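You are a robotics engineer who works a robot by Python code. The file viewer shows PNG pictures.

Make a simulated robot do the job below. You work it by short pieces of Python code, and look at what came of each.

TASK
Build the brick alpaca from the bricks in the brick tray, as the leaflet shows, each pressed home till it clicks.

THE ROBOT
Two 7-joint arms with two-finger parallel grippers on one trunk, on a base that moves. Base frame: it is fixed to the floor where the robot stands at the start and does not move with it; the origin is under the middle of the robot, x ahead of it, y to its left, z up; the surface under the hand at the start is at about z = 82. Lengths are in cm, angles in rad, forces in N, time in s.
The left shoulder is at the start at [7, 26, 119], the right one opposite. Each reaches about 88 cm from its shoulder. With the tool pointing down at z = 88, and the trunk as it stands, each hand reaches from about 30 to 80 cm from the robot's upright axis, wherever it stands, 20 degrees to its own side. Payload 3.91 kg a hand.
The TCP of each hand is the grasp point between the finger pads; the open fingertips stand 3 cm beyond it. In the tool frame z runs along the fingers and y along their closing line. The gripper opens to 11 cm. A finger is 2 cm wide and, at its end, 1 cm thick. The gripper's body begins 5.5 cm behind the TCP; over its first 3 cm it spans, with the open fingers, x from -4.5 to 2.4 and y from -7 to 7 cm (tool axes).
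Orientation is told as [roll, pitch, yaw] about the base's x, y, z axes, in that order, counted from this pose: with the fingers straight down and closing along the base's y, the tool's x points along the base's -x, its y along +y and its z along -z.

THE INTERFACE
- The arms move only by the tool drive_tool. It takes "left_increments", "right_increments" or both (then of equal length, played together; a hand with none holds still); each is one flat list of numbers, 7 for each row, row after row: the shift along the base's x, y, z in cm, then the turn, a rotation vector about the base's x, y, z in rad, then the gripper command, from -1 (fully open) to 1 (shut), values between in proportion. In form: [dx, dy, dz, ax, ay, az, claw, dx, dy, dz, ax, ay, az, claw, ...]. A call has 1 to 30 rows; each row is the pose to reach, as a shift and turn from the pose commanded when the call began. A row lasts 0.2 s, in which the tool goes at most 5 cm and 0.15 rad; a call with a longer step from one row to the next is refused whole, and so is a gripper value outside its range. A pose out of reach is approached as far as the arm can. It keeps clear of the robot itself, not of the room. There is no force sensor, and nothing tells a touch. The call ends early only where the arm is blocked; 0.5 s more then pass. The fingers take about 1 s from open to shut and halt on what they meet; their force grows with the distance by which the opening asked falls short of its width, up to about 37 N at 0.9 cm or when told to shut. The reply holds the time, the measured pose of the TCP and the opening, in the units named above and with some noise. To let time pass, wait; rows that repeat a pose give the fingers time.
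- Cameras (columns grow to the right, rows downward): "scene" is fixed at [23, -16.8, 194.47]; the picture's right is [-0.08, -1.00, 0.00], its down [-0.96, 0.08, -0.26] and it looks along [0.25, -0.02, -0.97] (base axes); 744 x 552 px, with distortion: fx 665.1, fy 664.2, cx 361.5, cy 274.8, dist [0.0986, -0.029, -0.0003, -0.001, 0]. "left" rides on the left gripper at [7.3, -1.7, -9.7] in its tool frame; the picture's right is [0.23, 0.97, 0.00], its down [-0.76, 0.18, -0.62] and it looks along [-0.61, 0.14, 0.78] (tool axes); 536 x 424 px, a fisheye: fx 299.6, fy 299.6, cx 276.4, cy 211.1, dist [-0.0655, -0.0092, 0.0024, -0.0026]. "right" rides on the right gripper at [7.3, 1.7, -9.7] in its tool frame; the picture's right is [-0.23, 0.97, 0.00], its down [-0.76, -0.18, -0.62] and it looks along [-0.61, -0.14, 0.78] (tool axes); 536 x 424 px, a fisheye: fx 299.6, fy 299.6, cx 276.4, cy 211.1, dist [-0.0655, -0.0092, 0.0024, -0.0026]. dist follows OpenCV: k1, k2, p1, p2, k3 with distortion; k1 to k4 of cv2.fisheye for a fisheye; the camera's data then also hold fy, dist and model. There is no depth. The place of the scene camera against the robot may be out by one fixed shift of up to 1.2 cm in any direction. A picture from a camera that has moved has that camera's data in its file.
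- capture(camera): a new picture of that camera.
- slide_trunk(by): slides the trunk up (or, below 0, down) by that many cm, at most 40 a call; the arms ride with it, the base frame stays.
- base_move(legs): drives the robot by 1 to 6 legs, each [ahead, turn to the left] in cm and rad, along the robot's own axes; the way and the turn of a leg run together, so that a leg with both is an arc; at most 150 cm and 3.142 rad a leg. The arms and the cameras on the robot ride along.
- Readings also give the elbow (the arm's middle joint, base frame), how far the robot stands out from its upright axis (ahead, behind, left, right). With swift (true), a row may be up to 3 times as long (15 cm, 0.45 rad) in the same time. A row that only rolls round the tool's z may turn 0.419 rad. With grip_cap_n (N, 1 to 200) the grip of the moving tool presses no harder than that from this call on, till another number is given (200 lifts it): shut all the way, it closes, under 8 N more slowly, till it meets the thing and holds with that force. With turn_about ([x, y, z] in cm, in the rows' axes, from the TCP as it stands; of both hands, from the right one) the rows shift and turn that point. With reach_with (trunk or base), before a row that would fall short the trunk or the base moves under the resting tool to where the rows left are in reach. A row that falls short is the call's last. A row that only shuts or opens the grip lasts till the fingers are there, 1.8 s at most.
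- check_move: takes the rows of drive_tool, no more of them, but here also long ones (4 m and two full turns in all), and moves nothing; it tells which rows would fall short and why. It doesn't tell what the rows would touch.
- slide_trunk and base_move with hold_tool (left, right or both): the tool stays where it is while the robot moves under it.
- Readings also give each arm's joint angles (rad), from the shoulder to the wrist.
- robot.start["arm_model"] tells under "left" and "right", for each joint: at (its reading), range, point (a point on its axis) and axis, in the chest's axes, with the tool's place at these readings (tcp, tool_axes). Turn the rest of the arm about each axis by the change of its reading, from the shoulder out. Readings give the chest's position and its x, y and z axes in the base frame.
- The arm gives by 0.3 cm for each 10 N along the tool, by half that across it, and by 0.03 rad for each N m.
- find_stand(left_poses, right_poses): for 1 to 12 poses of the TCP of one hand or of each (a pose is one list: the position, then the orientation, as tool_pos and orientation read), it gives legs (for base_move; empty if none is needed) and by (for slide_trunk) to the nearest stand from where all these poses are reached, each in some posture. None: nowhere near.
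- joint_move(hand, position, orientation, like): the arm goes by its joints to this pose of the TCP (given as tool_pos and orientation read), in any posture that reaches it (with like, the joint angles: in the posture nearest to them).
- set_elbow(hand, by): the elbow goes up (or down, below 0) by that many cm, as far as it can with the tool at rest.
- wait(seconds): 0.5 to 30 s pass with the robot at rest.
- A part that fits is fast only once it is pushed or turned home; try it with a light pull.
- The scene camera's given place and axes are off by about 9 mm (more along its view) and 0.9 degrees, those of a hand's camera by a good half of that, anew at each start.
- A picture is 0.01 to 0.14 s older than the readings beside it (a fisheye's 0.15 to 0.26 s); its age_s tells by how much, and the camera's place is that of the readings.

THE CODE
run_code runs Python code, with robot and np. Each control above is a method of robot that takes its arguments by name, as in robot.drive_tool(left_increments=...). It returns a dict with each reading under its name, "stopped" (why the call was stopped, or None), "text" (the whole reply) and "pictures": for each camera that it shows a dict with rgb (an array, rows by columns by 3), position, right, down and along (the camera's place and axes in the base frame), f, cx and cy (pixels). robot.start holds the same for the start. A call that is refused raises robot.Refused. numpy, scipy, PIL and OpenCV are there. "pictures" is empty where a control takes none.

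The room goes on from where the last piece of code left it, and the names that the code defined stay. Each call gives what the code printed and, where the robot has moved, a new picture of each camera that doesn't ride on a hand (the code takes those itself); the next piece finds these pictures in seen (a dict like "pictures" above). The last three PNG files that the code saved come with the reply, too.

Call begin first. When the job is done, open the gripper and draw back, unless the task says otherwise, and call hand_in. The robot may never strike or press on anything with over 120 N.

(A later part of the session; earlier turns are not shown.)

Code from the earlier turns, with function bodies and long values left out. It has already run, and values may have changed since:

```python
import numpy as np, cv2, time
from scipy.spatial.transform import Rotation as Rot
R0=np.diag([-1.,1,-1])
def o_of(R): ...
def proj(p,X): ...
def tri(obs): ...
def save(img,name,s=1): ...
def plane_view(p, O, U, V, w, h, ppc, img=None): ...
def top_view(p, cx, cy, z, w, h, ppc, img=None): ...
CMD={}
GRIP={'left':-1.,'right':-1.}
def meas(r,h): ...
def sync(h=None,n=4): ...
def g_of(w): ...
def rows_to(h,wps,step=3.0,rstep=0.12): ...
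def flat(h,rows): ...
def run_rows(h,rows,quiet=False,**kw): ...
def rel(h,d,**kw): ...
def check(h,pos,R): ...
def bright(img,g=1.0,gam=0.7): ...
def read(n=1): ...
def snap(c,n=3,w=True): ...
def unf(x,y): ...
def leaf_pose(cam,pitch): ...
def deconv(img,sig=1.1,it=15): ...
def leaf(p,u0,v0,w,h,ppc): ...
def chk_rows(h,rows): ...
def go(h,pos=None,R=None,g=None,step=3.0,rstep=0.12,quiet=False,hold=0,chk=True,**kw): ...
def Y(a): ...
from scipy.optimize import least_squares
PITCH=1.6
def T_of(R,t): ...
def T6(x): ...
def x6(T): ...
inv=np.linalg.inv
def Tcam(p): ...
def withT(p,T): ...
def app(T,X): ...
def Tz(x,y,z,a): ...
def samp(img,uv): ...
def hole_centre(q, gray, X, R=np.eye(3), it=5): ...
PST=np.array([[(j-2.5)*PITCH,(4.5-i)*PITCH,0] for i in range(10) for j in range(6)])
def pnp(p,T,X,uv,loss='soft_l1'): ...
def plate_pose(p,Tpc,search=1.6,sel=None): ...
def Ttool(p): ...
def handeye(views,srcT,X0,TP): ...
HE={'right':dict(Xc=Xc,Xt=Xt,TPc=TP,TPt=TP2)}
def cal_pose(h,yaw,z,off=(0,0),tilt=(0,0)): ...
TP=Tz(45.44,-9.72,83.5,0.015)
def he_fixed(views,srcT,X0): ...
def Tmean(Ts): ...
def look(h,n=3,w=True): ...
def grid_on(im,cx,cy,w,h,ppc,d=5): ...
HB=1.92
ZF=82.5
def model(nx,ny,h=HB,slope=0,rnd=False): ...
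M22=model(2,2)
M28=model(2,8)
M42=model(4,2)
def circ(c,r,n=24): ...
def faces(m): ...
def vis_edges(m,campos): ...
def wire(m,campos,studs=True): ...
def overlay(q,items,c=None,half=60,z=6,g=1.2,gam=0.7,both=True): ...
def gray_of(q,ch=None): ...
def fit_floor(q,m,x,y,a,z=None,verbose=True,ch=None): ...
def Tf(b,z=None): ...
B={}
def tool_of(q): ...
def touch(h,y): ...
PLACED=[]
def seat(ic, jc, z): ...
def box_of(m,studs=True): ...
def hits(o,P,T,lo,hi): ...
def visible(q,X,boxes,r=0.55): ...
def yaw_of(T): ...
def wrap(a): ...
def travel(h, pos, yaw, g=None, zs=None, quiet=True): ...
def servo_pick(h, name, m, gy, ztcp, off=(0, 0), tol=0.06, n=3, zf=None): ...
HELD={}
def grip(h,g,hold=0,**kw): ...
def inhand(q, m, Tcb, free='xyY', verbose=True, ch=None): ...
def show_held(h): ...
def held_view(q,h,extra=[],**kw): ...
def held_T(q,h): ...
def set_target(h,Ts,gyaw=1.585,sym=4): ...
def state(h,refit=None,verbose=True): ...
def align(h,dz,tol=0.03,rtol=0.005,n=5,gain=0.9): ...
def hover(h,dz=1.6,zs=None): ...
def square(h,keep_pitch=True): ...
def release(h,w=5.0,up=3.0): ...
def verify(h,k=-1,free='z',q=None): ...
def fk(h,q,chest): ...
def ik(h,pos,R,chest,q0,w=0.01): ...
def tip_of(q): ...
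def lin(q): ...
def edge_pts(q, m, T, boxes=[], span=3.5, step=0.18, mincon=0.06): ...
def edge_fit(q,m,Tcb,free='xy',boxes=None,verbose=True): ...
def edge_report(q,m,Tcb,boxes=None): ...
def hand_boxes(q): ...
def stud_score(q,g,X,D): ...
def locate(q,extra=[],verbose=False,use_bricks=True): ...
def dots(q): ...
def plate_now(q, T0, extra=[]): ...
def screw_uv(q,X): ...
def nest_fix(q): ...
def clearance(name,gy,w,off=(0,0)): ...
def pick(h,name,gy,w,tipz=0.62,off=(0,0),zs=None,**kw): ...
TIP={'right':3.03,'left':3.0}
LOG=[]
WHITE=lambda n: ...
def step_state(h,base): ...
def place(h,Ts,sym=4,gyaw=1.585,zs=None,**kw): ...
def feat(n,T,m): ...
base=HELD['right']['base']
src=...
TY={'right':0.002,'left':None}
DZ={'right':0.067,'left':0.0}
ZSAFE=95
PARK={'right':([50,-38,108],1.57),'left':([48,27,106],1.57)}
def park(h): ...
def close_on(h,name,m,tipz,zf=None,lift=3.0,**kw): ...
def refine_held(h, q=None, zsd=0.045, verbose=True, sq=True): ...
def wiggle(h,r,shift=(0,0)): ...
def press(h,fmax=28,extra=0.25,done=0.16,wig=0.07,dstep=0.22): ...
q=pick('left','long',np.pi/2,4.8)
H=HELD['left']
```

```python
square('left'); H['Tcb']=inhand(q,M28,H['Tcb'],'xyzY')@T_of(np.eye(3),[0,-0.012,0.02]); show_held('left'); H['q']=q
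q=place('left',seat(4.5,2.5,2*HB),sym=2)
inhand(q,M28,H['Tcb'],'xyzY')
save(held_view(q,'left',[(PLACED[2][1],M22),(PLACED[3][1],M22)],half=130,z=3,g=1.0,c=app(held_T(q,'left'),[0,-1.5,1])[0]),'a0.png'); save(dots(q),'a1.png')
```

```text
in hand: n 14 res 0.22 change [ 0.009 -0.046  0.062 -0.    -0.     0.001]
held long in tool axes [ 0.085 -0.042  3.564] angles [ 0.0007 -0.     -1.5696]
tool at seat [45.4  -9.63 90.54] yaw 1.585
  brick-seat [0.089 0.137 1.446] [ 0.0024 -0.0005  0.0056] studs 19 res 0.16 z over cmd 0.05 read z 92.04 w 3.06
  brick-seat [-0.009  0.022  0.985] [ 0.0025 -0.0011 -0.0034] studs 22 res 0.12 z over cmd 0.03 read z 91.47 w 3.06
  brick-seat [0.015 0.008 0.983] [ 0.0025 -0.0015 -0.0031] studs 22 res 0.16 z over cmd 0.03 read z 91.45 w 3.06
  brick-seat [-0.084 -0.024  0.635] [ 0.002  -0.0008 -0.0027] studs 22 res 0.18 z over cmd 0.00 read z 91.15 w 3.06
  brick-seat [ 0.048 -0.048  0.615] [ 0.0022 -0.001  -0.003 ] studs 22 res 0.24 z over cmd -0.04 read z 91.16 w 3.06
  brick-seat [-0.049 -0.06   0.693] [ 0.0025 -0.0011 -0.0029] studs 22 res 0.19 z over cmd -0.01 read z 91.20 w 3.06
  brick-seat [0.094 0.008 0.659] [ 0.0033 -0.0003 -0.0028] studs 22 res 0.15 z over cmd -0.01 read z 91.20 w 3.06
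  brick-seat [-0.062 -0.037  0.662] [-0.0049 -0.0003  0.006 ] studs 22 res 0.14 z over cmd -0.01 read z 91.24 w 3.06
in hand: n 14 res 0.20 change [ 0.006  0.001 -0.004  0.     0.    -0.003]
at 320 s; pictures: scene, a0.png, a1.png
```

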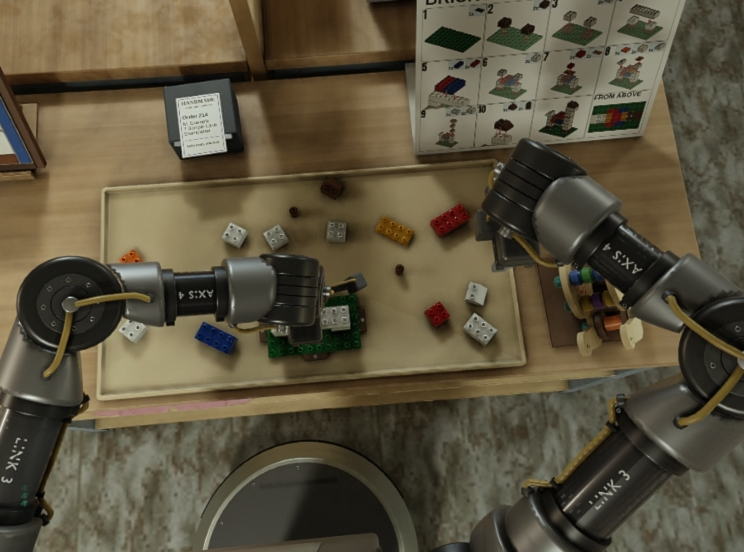

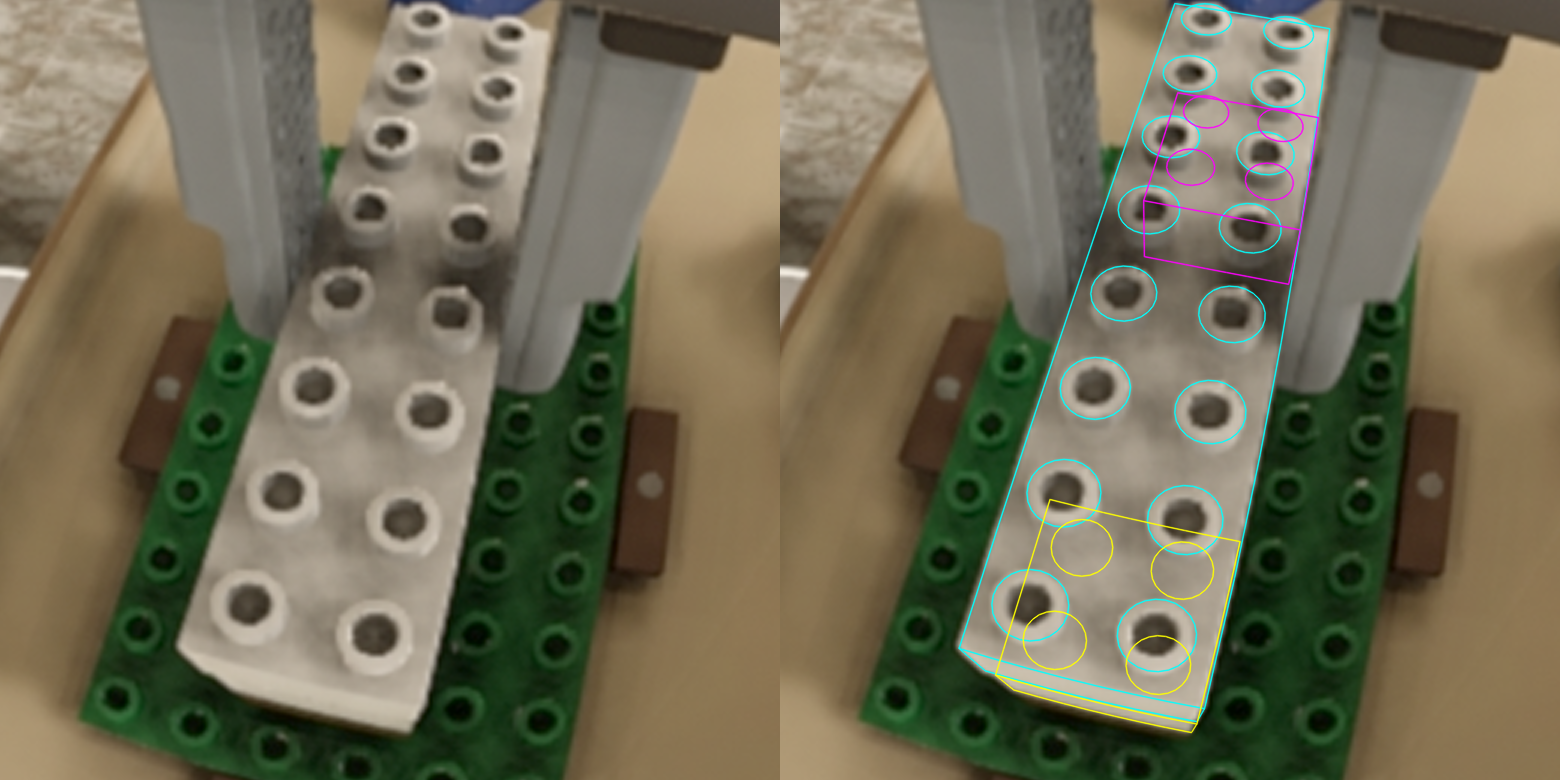

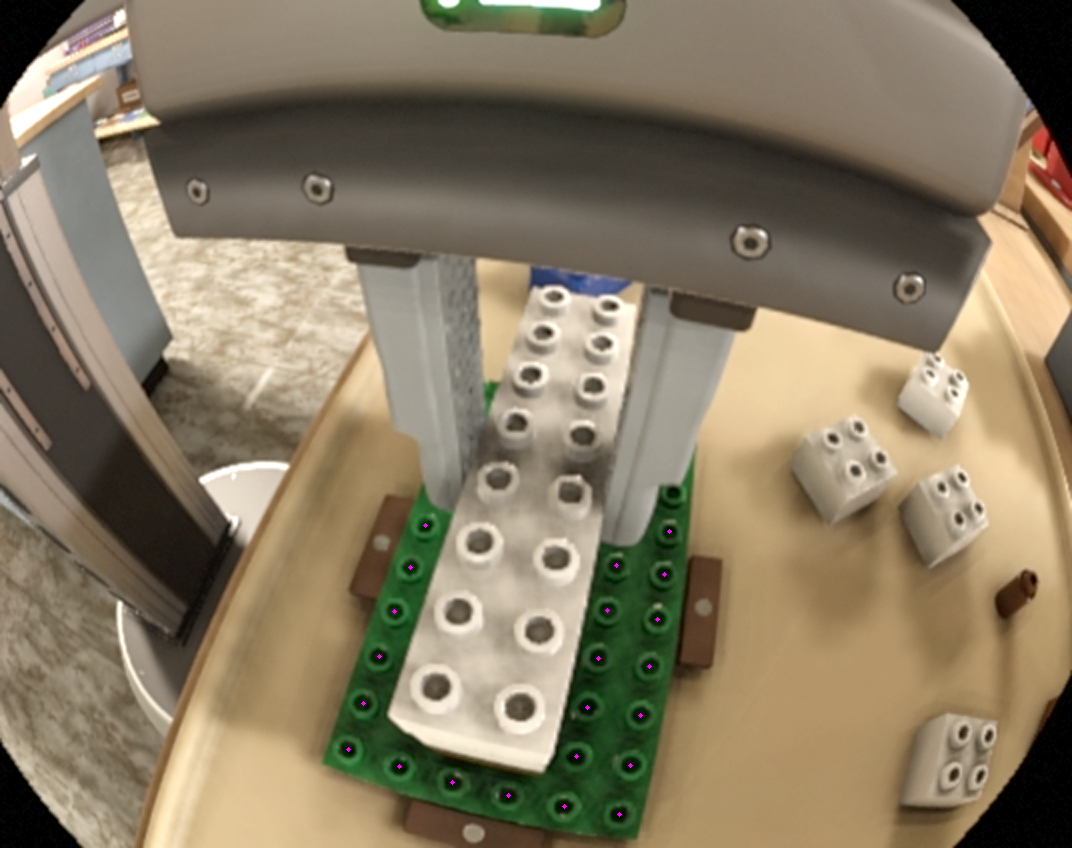

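```python
src = r'''
def align(h,dz,tol=0.03,rtol=0.006,n=5,gain=0.9):
    for k in range(n):
        q,e,er=state(h); d=np.array([0,0,dz])-e
        if q['n']<4: raise RuntimeError('plate not found')
        if np.abs(d[:2]).max()<tol and abs(d[2])<0.09 and np.abs(er).max()<rtol: break
        if k==n-1: break
        gr=np.where(np.abs(er)>0.012,0.8,0.45)*(np.abs(er)>0.0035); dR=Rot.from_rotvec(-er*gr).as_matrix(); arm=tool_of(q)[:3,3]-held_T(q,h)[:3,3]
        d=np.sign(d)*np.where(np.abs(d)>0.12,np.abs(d)-0.06,np.abs(d)*0.5)*(np.abs(d)>0.015)
        go(h,CMD[h][0]+d+dR@arm-arm,dR@CMD[h][1],quiet=True,step=0.8)
    return q,e,er
'''
open('/workdir/h5.py','a').write(src); exec(src)
q,e,er=align('left',0.64,tol=0.03,rtol=0.005,n=7)
if np.abs(e[:2]).max()<0.05:
    ok,q=press('left',fmax=45,dstep=0.27); print(ok); inhand(q,M28,H['Tcb'],'xyzYr')
save(held_view(q,'left',[(PLACED[2][1],M22),(PLACED[3][1],M22)],half=130,z=3,g=1.0,c=app(held_T(q,'left'),[0,-1.5,1])[0]),'a0.png')
```

```text
brick-seat [-0.055 -0.029  0.676] [-0.0053 -0.      0.0061] studs 22 res 0.15 z over cmd 0.01 read z 91.24 w 3.06
  brick-seat [-0.009 -0.025  0.64 ] [ 0.0007 -0.0018  0.0001] studs 22 res 0.21 z over cmd -0.01 read z 91.20 w 3.06
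  z 0.427 xy [-0.049  0.009] [ 0.002 -0.004  0.005] F~6 n 22 res 0.18
  wiggle
  z 0.423 xy [-0.047  0.012] [ 0.003 -0.002  0.005] F~6 n 22 res 0.18
  z 0.420 xy [-0.05   0.004] [ 0.005 -0.007  0.005] F~15 n 22 res 0.22
  z 0.388 xy [-0.051  0.016] [ 0.005 -0.013  0.005] F~23 n 22 res 0.18
  z 0.384 xy [-0.048  0.011] [ 0.007 -0.013  0.005] F~31 n 22 res 0.18
  z 0.368 xy [-0.047  0.011] [ 0.008 -0.016  0.005] F~40 n 22 res 0.21
  z 0.377 xy [-0.046  0.005] [ 0.009 -0.017  0.006] F~49 n 22 res 0.24
  not seated; easing off
  z 0.387 xy [-0.039  0.022] [ 0.005 -0.003  0.005] F~3 n 22 res 0.19
False
in hand: n 14 res 0.19 change [ 0.004  0.015 -0.013  0.006  0.    -0.004]
at 332 s; pictures: scene, a0.png
```

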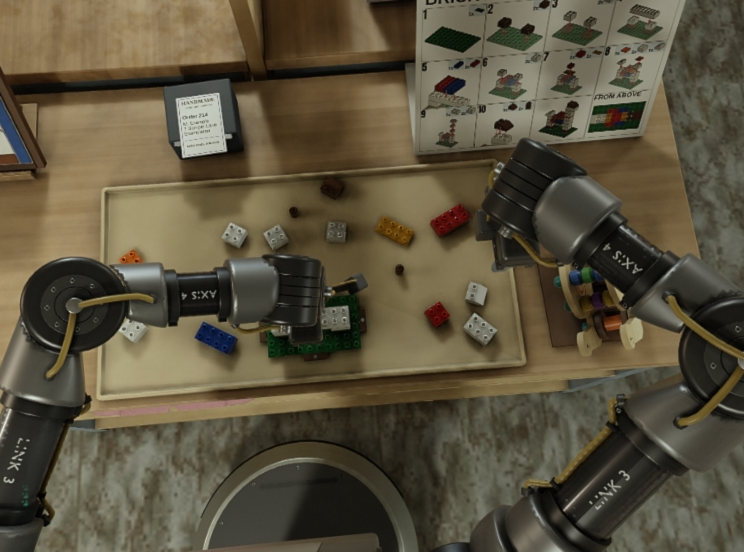

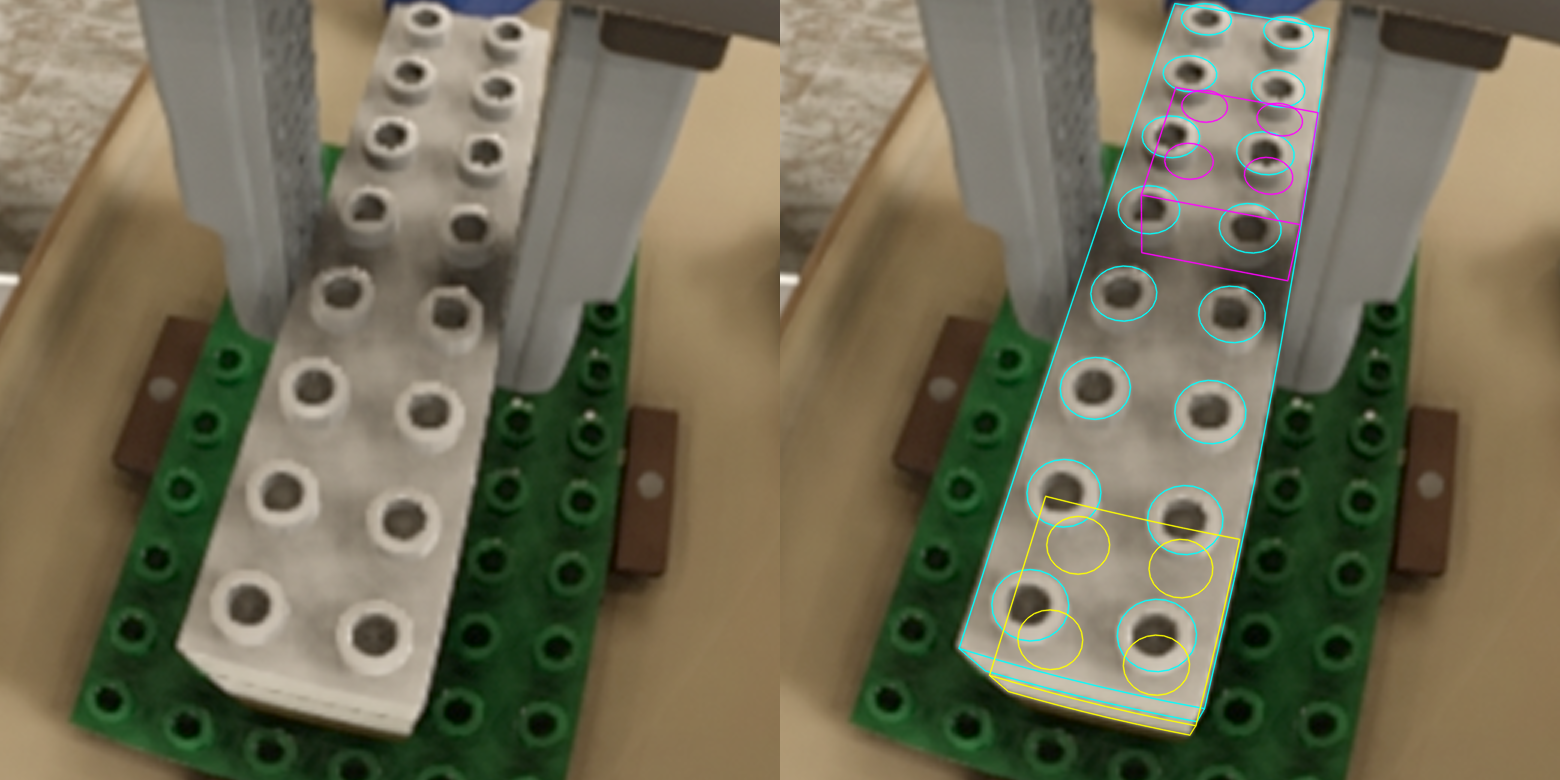

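```python
src = r'''
def slide_in(h,base,zin=0.365,n=7,F0=2.5,tol=0.022,rt=0.003):
    # under a light load, steer the measured offset to nil; the brick drops when the studs enter
    tot=np.zeros(2)
    for k in range(n):
        q,e,er,F=step_state(h,base); rt_=rt if HELD[h]['m']['ny']>4 else 0.012
        if F>0.8 and np.abs(e[:2]).max()<tol and abs(er[2])<rt_ and F<7: break
        if k==n-1: break
        d=-e[:2]*(np.abs(e[:2])>0.012)*1.0; d=np.clip(tot+d,-0.22,0.22)-tot; tot+=d
        dR=Rot.from_rotvec([0,0,-er[2]*0.7*(abs(er[2])>rt_)]).as_matrix()
        go(h,CMD[h][0]+[d[0],d[1],np.clip((F-F0-1)*0.03,-0.12,0.3)],dR@CMD[h][1],quiet=True)
    return q,e,er,F
'''
open('/workdir/h5.py','a').write(src); exec(src)
q,e,er,F=slide_in('left',H['base'])
```

```text
z 0.385 xy [-0.038  0.022] [ 0.005 -0.003  0.005] F~3 n 22 res 0.18
  z 0.386 xy [-0.038  0.023] [ 0.005 -0.003  0.005] F~4 n 22 res 0.19
  z 0.380 xy [-0.039  0.032] [ 0.003 -0.004  0.004] F~3 n 22 res 0.21
  z 0.389 xy [-0.032  0.02 ] [ 0.005 -0.003  0.004] F~4 n 22 res 0.19
  z 0.390 xy [-0.031  0.019] [ 0.005 -0.004  0.003] F~4 n 22 res 0.20
  z 0.392 xy [-0.031  0.01 ] [ 0.007 -0.004  0.003] F~4 n 22 res 0.20
  z 0.391 xy [-0.032  0.009] [ 0.007 -0.004  0.002] F~3 n 22 res 0.19
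at 338 s; pictures: scene
```

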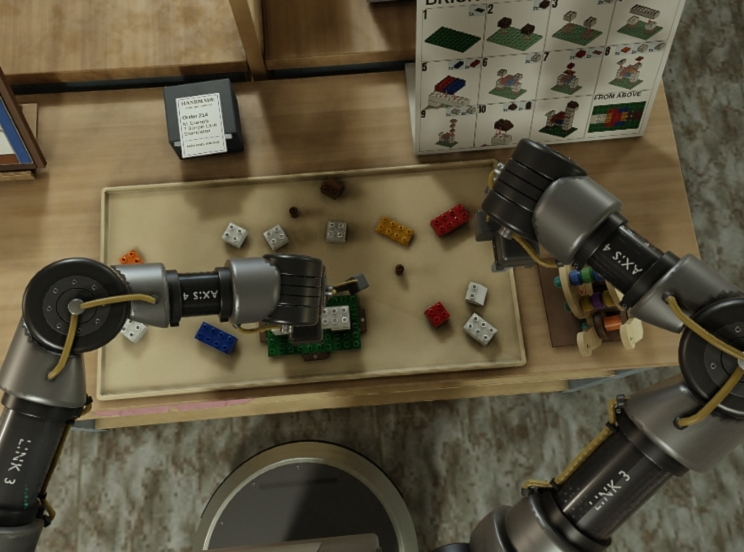

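```python
q=look('left',8); qn=nest_fix(q); Tn,qq=plate_now(qn,TP,[(H['Tcb'],M28)])
ql=locate(q,[(H['Tcb'],M28)]); print(ql['shift'].round(4))
for name,c in (('free',qq),('prior',ql)):
    for fr in ('xyzY','xyzYr'):
        Tc=inhand(c,M28,H['Tcb'],fr,verbose=False); D=inv(H['T'])@Tcam(c)@Tc
        print(name,fr,x6(D).round(4),'head',(app(D,[0,-4.8,0])[0]-[0,-4.8,0]).round(3),'tail',(app(D,[0,4.8,0])[0]-[0,4.8,0]).round(3))
print('cmd',CMD['left'][0].round(2),o_of(CMD['left'][1]).round(4),'read',q['tp'],o_of(q['tR']).round(4))
edge_report(ql,M28,H['Tcb'])
c=dict(ql); c['rgb']=deconv(q['rgb'],0.7,8)
save(overlay(c,[(held_T(ql,'left'),M28),(PLACED[3][1],M22),(PLACED[1][1],M22)],c=app(H['T'],[0,-6,0])[0],half=56,z=6,g=1.0),'a0.png')
```

```text
screws 2 shift [-0.027  0.007  0.032] [-0.   0.8 -0.  -0.7]
plate: n 22 res 0.16 against home [-0.004 -0.054  0.026  0.003  0.001 -0.021]
[-0.0652  0.0297 -0.0057  0.0013  0.0005 -0.0195]
free xyzY [-0.0263 -0.0086  0.416   0.0048 -0.003   0.0014] head [-0.019 -0.009  0.393] tail [-0.033 -0.009  0.439]
free xyzYr [-0.0308  0.033   0.3797  0.0136 -0.003   0.0007] head [-0.027  0.033  0.314] tail [-0.034  0.033  0.445]
prior xyzY [-0.0236 -0.0165  0.4167  0.0073 -0.0039 -0.0006] head [-0.026 -0.016  0.382] tail [-0.021 -0.017  0.452]
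prior xyzYr [-0.0279  0.0252  0.3805  0.0161 -0.0039 -0.0013] head [-0.034  0.026  0.303] tail [-0.022  0.025  0.458]
cmd [45.57 -9.75 90.87] [0.     0.0006 1.5652] read [45.38 -9.7  90.99] [-0.003 -0.008  1.567]
  edge at [ 1.6 -3.6  1.9] n 27 outward px -0.41 sd 0.15 first/last -0.45 -0.27
  edge at [ 0.1 -6.4  1.9] n 11 outward px -0.78 sd 0.26 first/last -0.64 -0.73
  edge at [-1.6 -0.2  1.9] n 16 outward px 0.30 sd 0.29 first/last 0.52 -0.11
  edge at [ 1.6 -6.4  1. ] n 9 outward px -0.92 sd 0.04 first/last -0.90 -0.97
  edge at [ 0.2 -6.4  0. ] n 14 outward px 0.10 sd 0.53 first/last 0.90 -0.02
  edge at [-1.6 -6.4  0.8] n 5 outward px 0.40 sd 0.21 first/last 0.26 0.56
at 338 s; pictures: scene, a0.png
```

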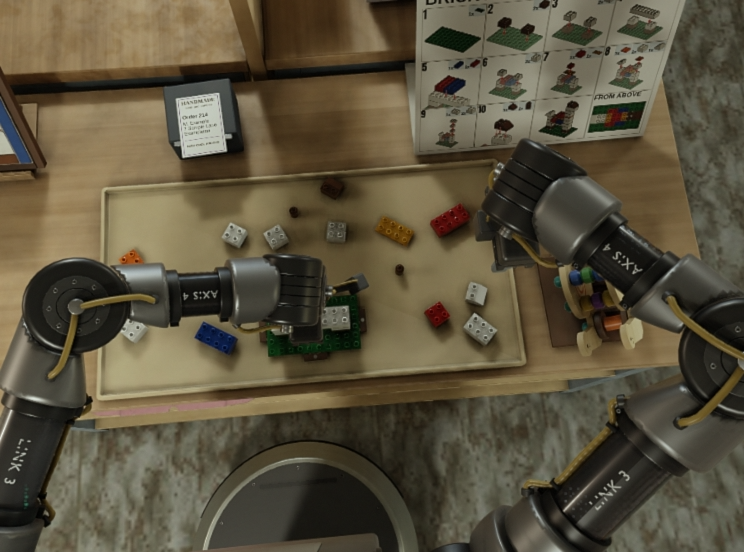

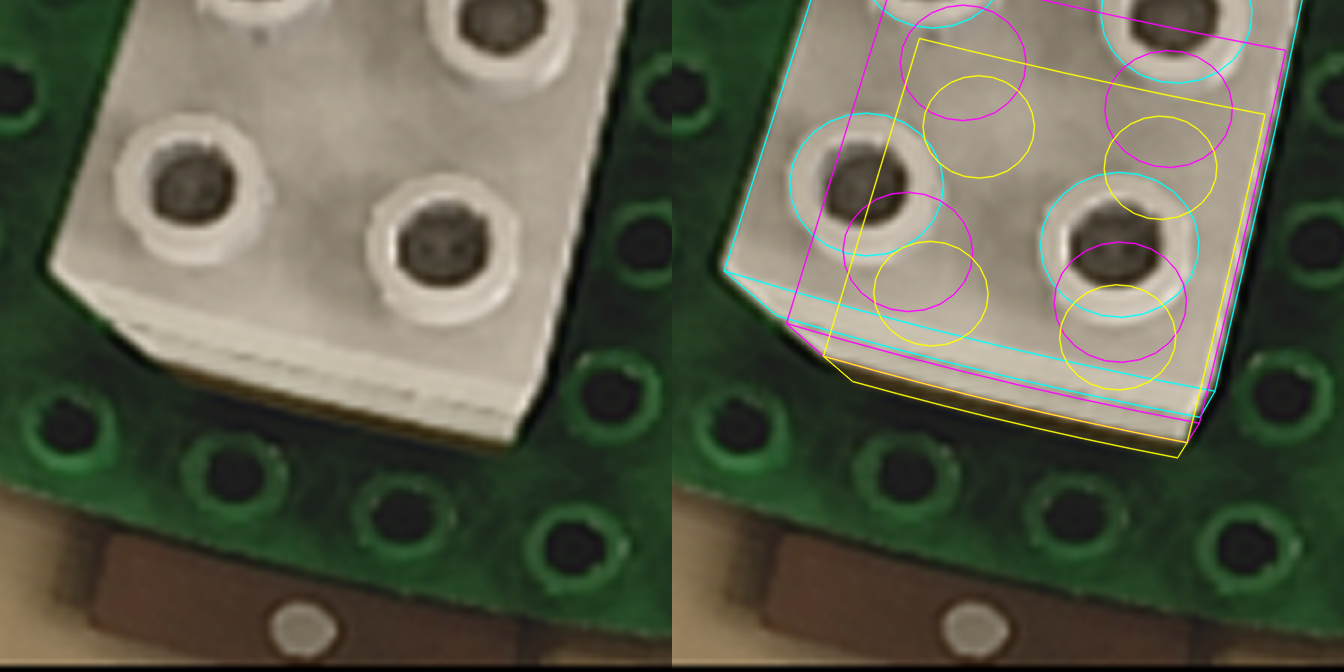

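```python
H['Tcb']=inhand(ql,M28,H['Tcb'],'xyzYr')
def both(h):
    q=look(h,4); qn=nest_fix(q); H=HELD[h]
    global TN
    TN,qq=plate_now(qn,TN,[(H['Tcb'],H['m'])]); D=inv(H['T'])@Tcam(qq)@H['Tcb']
    print('   brick on plate',x6(D).round(3),'z over cmd %.2f'%(tool_of(qn)[2,3]-CMD[h][0][2])); return qq
TN=Tn
rel('left',[-0.12,0,0.15],quiet=True); both('left')
rel('left',[0,0,0.15],quiet=True); both('left')
rel('left',[0,0,0.12],quiet=True); qq=both('left')
```

```text
in hand: n 14 res 0.21 change [ 0.002  0.019 -0.017  0.009 -0.    -0.003]
screws 2 shift [-0.019  0.015  0.014] [ 0.   0.2  0.  -0.1]
plate: n 22 res 0.16 against home [-0.049 -0.074  0.103  0.004  0.005 -0.015]
   brick on plate [ 0.006  0.037  0.347  0.007 -0.005 -0.007] z over cmd -0.01
screws 2 shift [0.022 0.103 0.027] [-0.3  0.6  0.1 -0.2]
plate: n 22 res 0.16 against home [-0.072 -0.079  0.178  0.007 -0.001 -0.015]
   brick on plate [ 0.022  0.046  0.348  0.005  0.002 -0.007] z over cmd -0.08
screws 2 shift [-0.083  0.051  0.011] [-0.1  0.7  0.3 -0.5]
plate: n 22 res 0.16 against home [-0.05  -0.064  0.316  0.003 -0.003 -0.016]
   brick on plate [ 0.015  0.045  0.35   0.005  0.    -0.007] z over cmd -0.06
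at 341 s; pictures: scene
```

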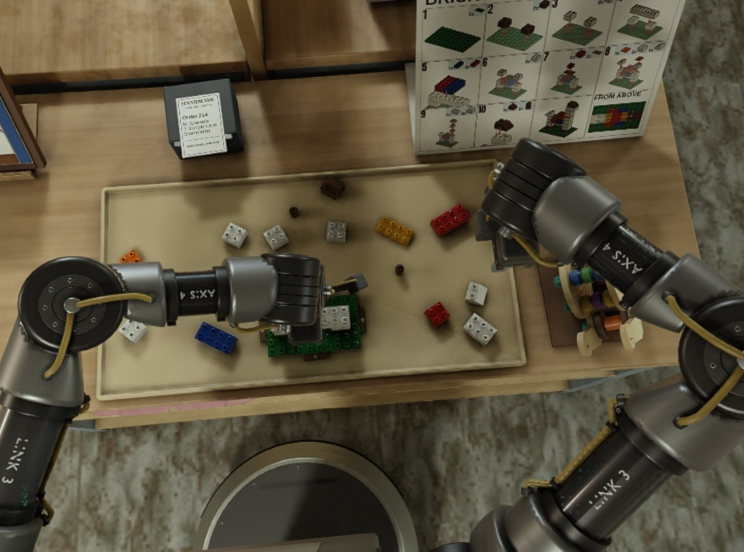

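```python
D=inv(H['T'])@Tcam(qq)@H['Tcb']
go('left',CMD['left'][0]+[0.04,0.04,-0.18],Rot.from_euler('z',0.012).as_matrix()@CMD['left'][1],quiet=True); both('left')
rel('left',[0,0,-0.22],quiet=True); both('left')
base=-0.03
for k in range(7):
    go('left',CMD['left'][0]+[0,0,-0.27],Rot.from_rotvec([-0.001,0.0025,0]).as_matrix()@CMD['left'][1],quiet=True); q,e,er,F=step_state('left',base)
    if e[2]<0.1 or F>52: break
inhand(q,M28,H['Tcb'],'xyzYr')
```

```text
screws 2 shift [-0.073 -0.055  0.03 ] [ 0.4  0.1 -0.1 -0.2]
plate: n 22 res 0.14 against home [-0.092 -0.104  0.178  0.003 -0.008 -0.006]
   brick on plate [ 0.024  0.043  0.357  0.007  0.007 -0.007] z over cmd -0.01
screws 2 shift [ 0.001 -0.032  0.024] [ 0.1  0.4 -0.1 -0.4]
plate: n 22 res 0.17 against home [-0.1   -0.105  0.055  0.004  0.003 -0.005]
   brick on plate [ 0.007  0.042  0.352  0.005 -0.003 -0.007] z over cmd 0.08
  z 0.337 xy [0.018 0.032] [ 0.005 -0.003 -0.008] F~10 n 22 res 0.16
  z 0.309 xy [0.032 0.033] [ 0.003  0.003 -0.005] F~18 n 20 res 0.16
  z 0.287 xy [0.033 0.032] [ 0.004  0.001 -0.005] F~27 n 20 res 0.15
  z 0.010 xy [0.034 0.034] [ 0.004  0.001 -0.003] F~26 n 20 res 0.17
in hand: n 14 res 0.18 change [ 0.001 -0.006  0.007 -0.002 -0.    -0.   ]
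at 347 s; pictures: scene
```

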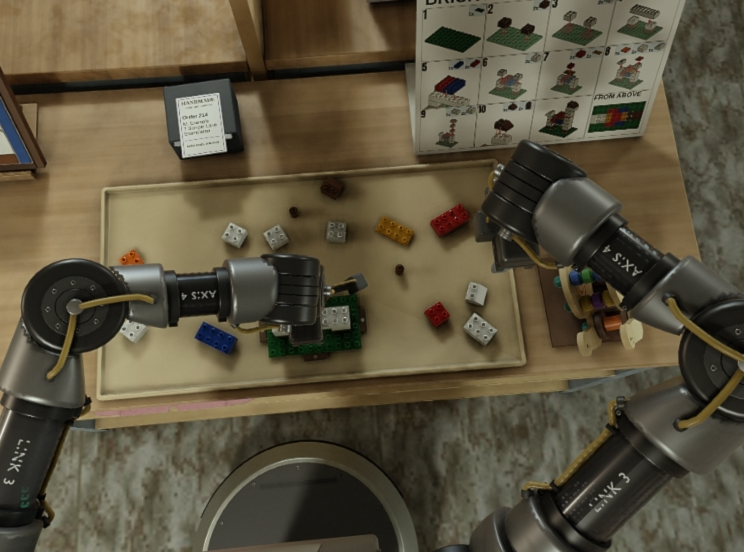

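```python
go('left',CMD['left'][0]+[0,0,-0.3],Rot.from_rotvec([-0.001,0.0025,0]).as_matrix()@CMD['left'][1],quiet=True); q,e,er,F=step_state('left',base)
Tt=inv(Tcam(q))@H['T']; LOG.append(dict(h='left',name='long',Tcb=H['Tcb'].copy(),true=Tt,q=q,q0=H['q'])); X=HE['left']['Xt']@Tt
print('true in tool',X[:3,3].round(3),Rot.from_matrix(R0@X[:3,:3]).as_euler('xyz').round(4)); show_held('left'); edge_report(q,M28,Tt); edge_report(H['q'],M28,Tt)
go('left',CMD['left'][0]+[0,0,F*0.03-0.06],Rot.from_rotvec([0.005,-0.0125,0]).as_matrix()@CMD['left'][1],quiet=True); step_state('left',base)
release('left',up=3); go('left',[45.4,-9,95],Y(1.585),g=-1,quiet=True)
q=look('left',5); qn=nest_fix(q); TN,qq=plate_now(qn,TP); ql=verify('left',-1,'xyzYr',q)
save(overlay(ql,[(PLACED[-1][1],M28)],c=app(TP,[0,-1,4])[0],half=120,z=3,g=1.1),'a1.png')
```

```text
z 0.005 xy [0.039 0.033] [ 0.004  0.002 -0.003] F~36 n 20 res 0.20
true in tool [ 0.098 -0.005  3.586] [ 0.0051 -0.0017 -1.57  ]
held long in tool axes [ 0.066 -0.044  3.581] angles [ 0.0095  0.     -1.5731]
  edge at [ 1.6 -3.5  1.9] n 28 outward px 0.76 sd 0.19 first/last 0.81 0.82
  edge at [-0.8 -6.4  1.9] n 3 outward px -1.25 sd 0.27 first/last -1.28 -1.28
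  edge at [-1.6 -0.2  1.9] n 16 outward px -0.45 sd 0.13 first/last -0.27 -0.47
  edge at [ 1.6 -6.4  1. ] n 9 outward px 0.07 sd 0.06 first/last 0.00 0.13
  edge at [ 0.  -6.4  0. ] n 16 outward px 1.56 sd 0.20 first/last 1.93 1.39
  edge at [-1.6 -6.4  1. ] n 9 outward px -0.35 sd 0.12 first/last -0.37 -0.37
  edge at [ 1.6 -3.3  1.9] n 24 outward px 1.10 sd 0.24 first/last 1.12 0.69
  edge at [-0.4 -6.4  1.9] n 1 outward px -0.91 sd 0.00 first/last -0.91 -0.91
  edge at [-1.6 -0.3  1.9] n 17 outward px -0.36 sd 0.19 first/last -0.31 -0.30
  edge at [ 1.6 -6.4  1. ] n 9 outward px -0.06 sd 0.17 first/last -0.32 -0.04
  edge at [ 0.  -6.4  0. ] n 16 outward px -0.28 sd 0.05 first/last -0.26 -0.25
  edge at [-1.6 -6.4  1. ] n 9 outward px -0.36 sd 0.13 first/last -0.29 -0.55
  z 0.000 xy [0.042 0.039] [ 0.005  0.002 -0.003] F~2 n 20 res 0.17
screws 2 shift [0.086 0.088 0.045] [-0.1  0.3 -0.3  0. ]
plate: n 47 res 0.26 against home [ 0.054 -0.083  0.022 -0.003  0.009 -0.016]
check long studs 31 in hand: n 16 res 0.13 change [ 0.061  0.033  0.023  0.005  0.    -0.004]
at 352 s; pictures: scene, a1.png
```

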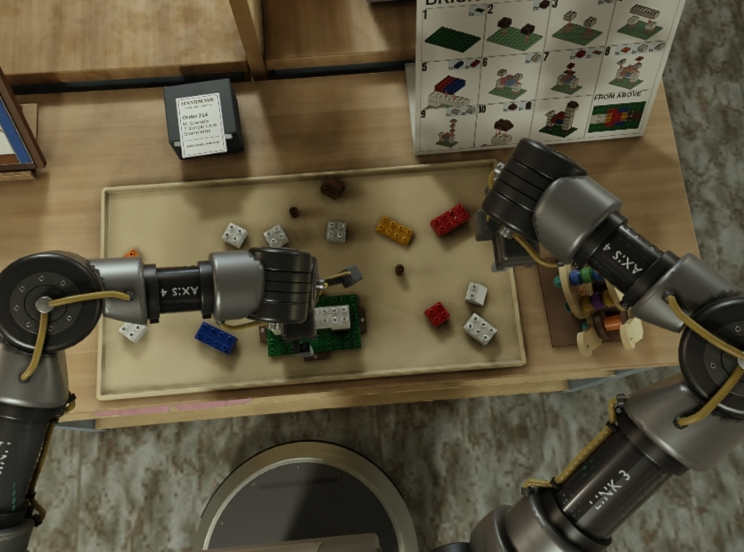

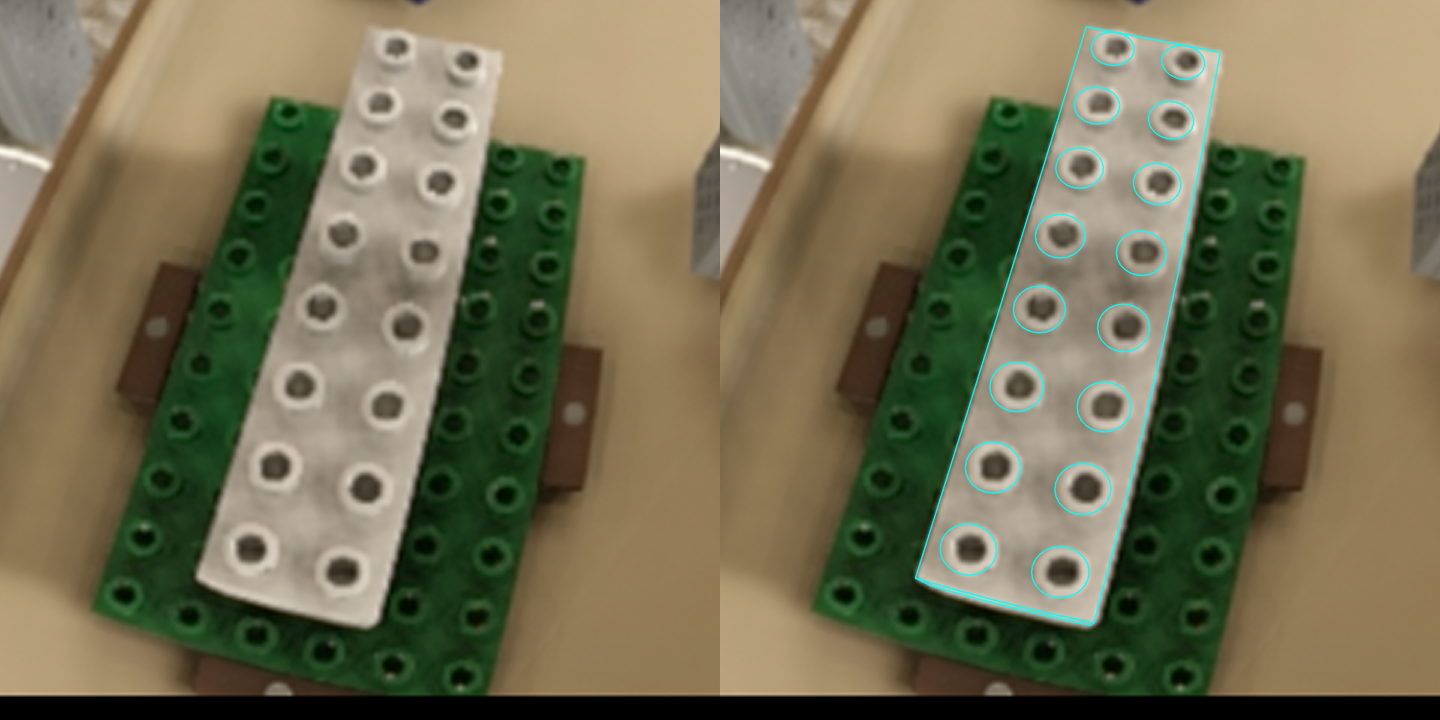

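```python
src = r'''
def detect(q,X,boxes,gate=0.15):
    g=gray_of(q); idx=[];uv=[]
    for i in np.where(visible(q,X,boxes,0.46))[0]:
        Xc,con=hole_centre(q,g,X[i],it=4)
        if Xc is None or con<0.25 or np.linalg.norm(Xc-X[i])>gate: continue
        idx.append(i); uv.append(proj(q,Xc)[0])
    return np.array(idx,int),np.array(uv).reshape(-1,2)
def bundle(views,ks,free='xyzY'):
    # camera poses and the poses of the placed bricks ks, all against the plate
    Q=[locate(q) for q in views]; XP=app(TP,PST); obs=[]; fi=[{'x':0,'y':1,'z':2,'r':3,'p':4,'Y':5}[c] for c in free]; nf=len(fi)
    for q in Q:
        bx=[(T,)+box_of(m) for n,T,m in PLACED]+hand_boxes(q)
        obs.append([detect(q,XP,bx)]+[detect(q,feat(*PLACED[k]),bx,0.2) for k in ks])
    def D(v):
        x=np.zeros(6); x[fi]=v; return T6(x)
    def f(x):
        r=[]; Xs=[XP]+[feat(PLACED[k][0],PLACED[k][1]@D(x[nf*j:nf*j+nf]),PLACED[k][2]) for j,k in enumerate(ks)]; o=nf*len(ks)
        for i,q in enumerate(Q):
            c=withT(q,Tcam(q)@T6(x[o+6*i:o+6*i+6]))
            for X,(idx,uv) in zip(Xs,obs[i]):
                if len(idx): r.append((proj(c,X[idx])-uv).ravel())
        return np.r_[np.concatenate(r),x[:o]*0.3]
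    s=least_squares(f,np.zeros(nf*len(ks)+6*len(Q)),loss='soft_l1',f_scale=0.3); o=nf*len(ks)
    for j,k in enumerate(ks): print(PLACED[k][0],free,s.x[nf*j:nf*j+nf].round(3),'obs',[len(ob[j+1][0]) for ob in obs])
    print('res %.2f'%s.fun.std(),'plate obs',[len(ob[0][0]) for ob in obs])
    Q2=[withT(q,Tcam(q)@T6(s.x[o+6*i:o+6*i+6])) for i,q in enumerate(Q)]
    for q0,q in zip(views,Q2): print('  plate against the readings',x6(inv(TP)@Tcam(q0)@inv(Tcam(q))@TP).round(3))
    return [D(s.x[nf*j:nf*j+nf]) for j in range(len(ks))],Q2
'''
open('/workdir/h5.py','a').write(src); exec(src)
VW=[q]
for pos,yaw in [([45.4,-10,95],2.4),([45,-9.7,95],3.14),([45.4,-9.7,95],4.0),([45.4,-9.7,95],4.7)]:
    go('left',pos,Y(yaw),quiet=True); VW.append(look('left',4))
Ds,Q2=bundle(VW,[4],'xyzrpY')
save(overlay(Q2[2],[(T,m) for n,T,m in PLACED[4:]],c=app(TP,[0,0,3])[0],half=140,z=3,g=1.1,both=False),'a1.png')
```

```text
long xyzrpY [ 0.037 -0.007  0.095  0.001  0.002 -0.001] obs [16, 16, 16, 16, 16]
res 0.21 plate obs [32, 21, 20, 24, 32]
  plate against the readings [-0.037 -0.166 -0.053 -0.003  0.004 -0.016]
  plate against the readings [ 0.075 -0.116  0.014 -0.002  0.005 -0.016]
  plate against the readings [ 0.106 -0.08  -0.048 -0.003  0.004 -0.015]
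  plate against the readings [ 0.075 -0.108 -0.047 -0.002 -0.002 -0.015]
  plate against the readings [ 0.091 -0.05  -0.125  0.002 -0.003 -0.014]
at 361 s; pictures: scene, a1.png
```

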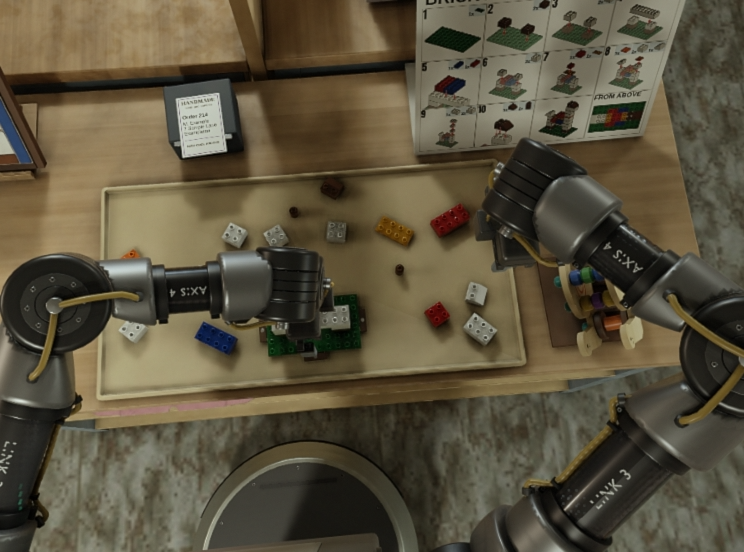

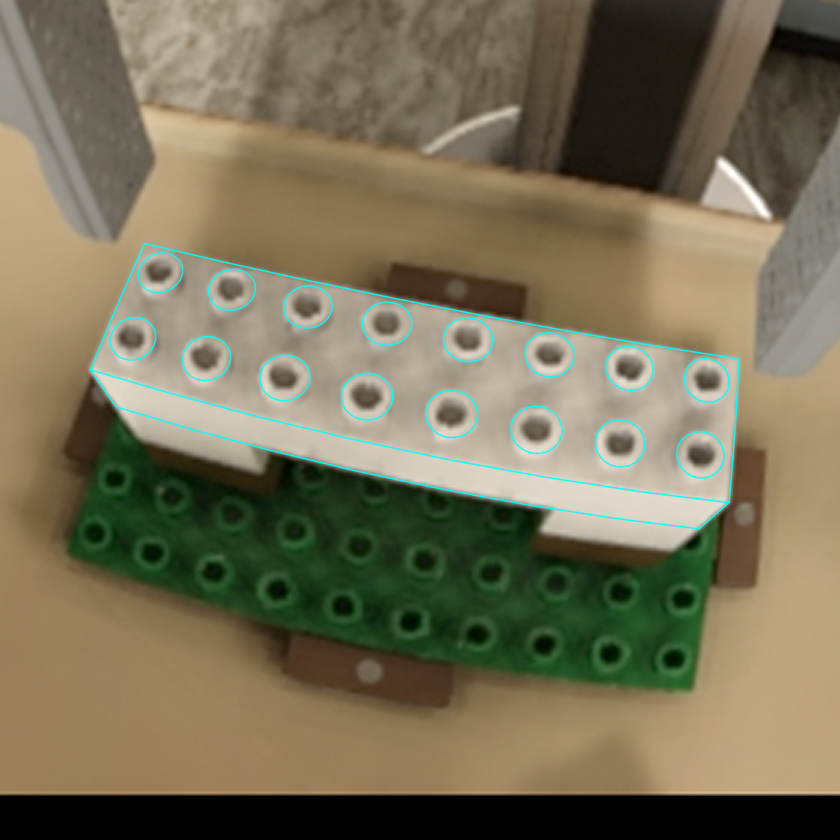

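```python
src = r'''
FZ={}
def feat(n,T,m): return app(T,m['st']+[0,0,FZ.get(n,0.03 if WHITE(n) else 0.0)])
def shift_world(x):
    global TP
    D=TP@T6(np.array([x[0],x[1],0,0,0,x[2]]))@inv(TP); TP=D@TP
    PLACED[:]=[(n,D@T,m) for n,T,m in PLACED]
def idx(name): return [p[0] for p in PLACED].index(name)
def on(name,dx=0,dy=0):
    n,T,m=PLACED[idx(name)]; a=np.round((yaw_of(T)-yaw_of(TP))/(np.pi/2))*np.pi/2
    return T@Tz(0,0,0,-a)@Tz(dx*PITCH,dy*PITCH,m['h'],0)
def nudge(name,dx,dy,da=0):
    k=idx(name); n,T,m=PLACED[k]; PLACED[k]=(n,T@Tz(dx,dy,0,da),m)
def slide_in(h,base,**kw): raise RuntimeError('unused')
'''
open('/workdir/h5.py','a').write(src); exec(src)
s=open('/workdir/h5.py').read(); i=s.rindex('def locate('); j=s.index("    return q\n",s.index("if verbose: print('studs'",i))+13
src=s[i:j].replace("x[:3]/0.12,x[3:]/0.003]","x[:3]/0.15,x[3:5]/0.004,x[5]/0.012]"); open('/workdir/h5.py','a').write(src); exec(src)
shift_world([0.05,-0.1,-0.015]); nudge('long',0.037,-0.005,-0.001); nudge('w7',0.03,0); nudge('w6',0.03,0); FZ['long']=0.055
for q in VW: c=locate(q); print(c['n'],round(c['res'],2),c['shift'].round(3))
ZSAFE=96; DZ['left']=0.04; TY['left']=-0.04
go('left',[45.4,-5,97],Y(3.5),quiet=True)
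print([clearance('blue',gy,8.0) for gy in (np.pi/2,)])
q=pick('left','blue',np.pi/2,8.0); H=HELD['left']; inhand(q,M42,H['Tcb'],'xyzY'); refine_held('left',q)
save(held_view(q,'left',half=100,z=3,g=1.3),'a0.png')
```

```text
47 0.23 [-0.043 -0.036 -0.054  0.004 -0.002 -0.001]
37 0.18 [-0.064  0.055  0.01   0.004  0.003 -0.001]
36 0.17 [-0.106  0.045 -0.048  0.002  0.004 -0.   ]
39 0.17 [-0.016 -0.004 -0.048  0.002  0.    -0.   ]
48 0.2 [-0.022 -0.017 -0.127  0.002 -0.002  0.   ]
[[(2.43, 'plate'), (3.73, 'rim')]]
clearance [(2.43, 'plate'), (3.73, 'rim')]
fit x 44.48 y 6.84 yaw 1.029 score 0.67 n 8/8 res 0.011 scale 1.003
  err [ 0.19  0.1  -0.25] [ 0.001  0.001 -0.   ]
fit x 44.59 y 6.68 yaw 1.028 score 0.66 n 8/8 res 0.006 scale 1.003
  err [ 0.    0.01 -0.  ] [ 0.001  0.    -0.001]
TCP z 86.19 (aim 86.13)
fit x 44.62 y 6.85 yaw 1.026 score 0.63 n 8/8 res 0.007 scale 0.997
width 6.24 TCP z 86.17
fit x 44.53 y 6.85 yaw 1.027 score 0.65 n 8/8 res 0.011 scale 0.998
held blue in tool axes [-0.035 -0.043  3.644] angles [ 0.0006 -0.0001 -1.5735]
in hand: n 8 res 0.20 change [-0.002  0.014 -0.033 -0.    -0.    -0.001]
held blue [-0.122 -0.028  3.731] z from pick 3.644 y from edges -0.007 edge pts 89 res 0.29
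in hand: n 8 res 0.20 change [ 0.013 -0.073  0.054 -0.    -0.    -0.004]
at 373 s; pictures: scene, a0.png
```

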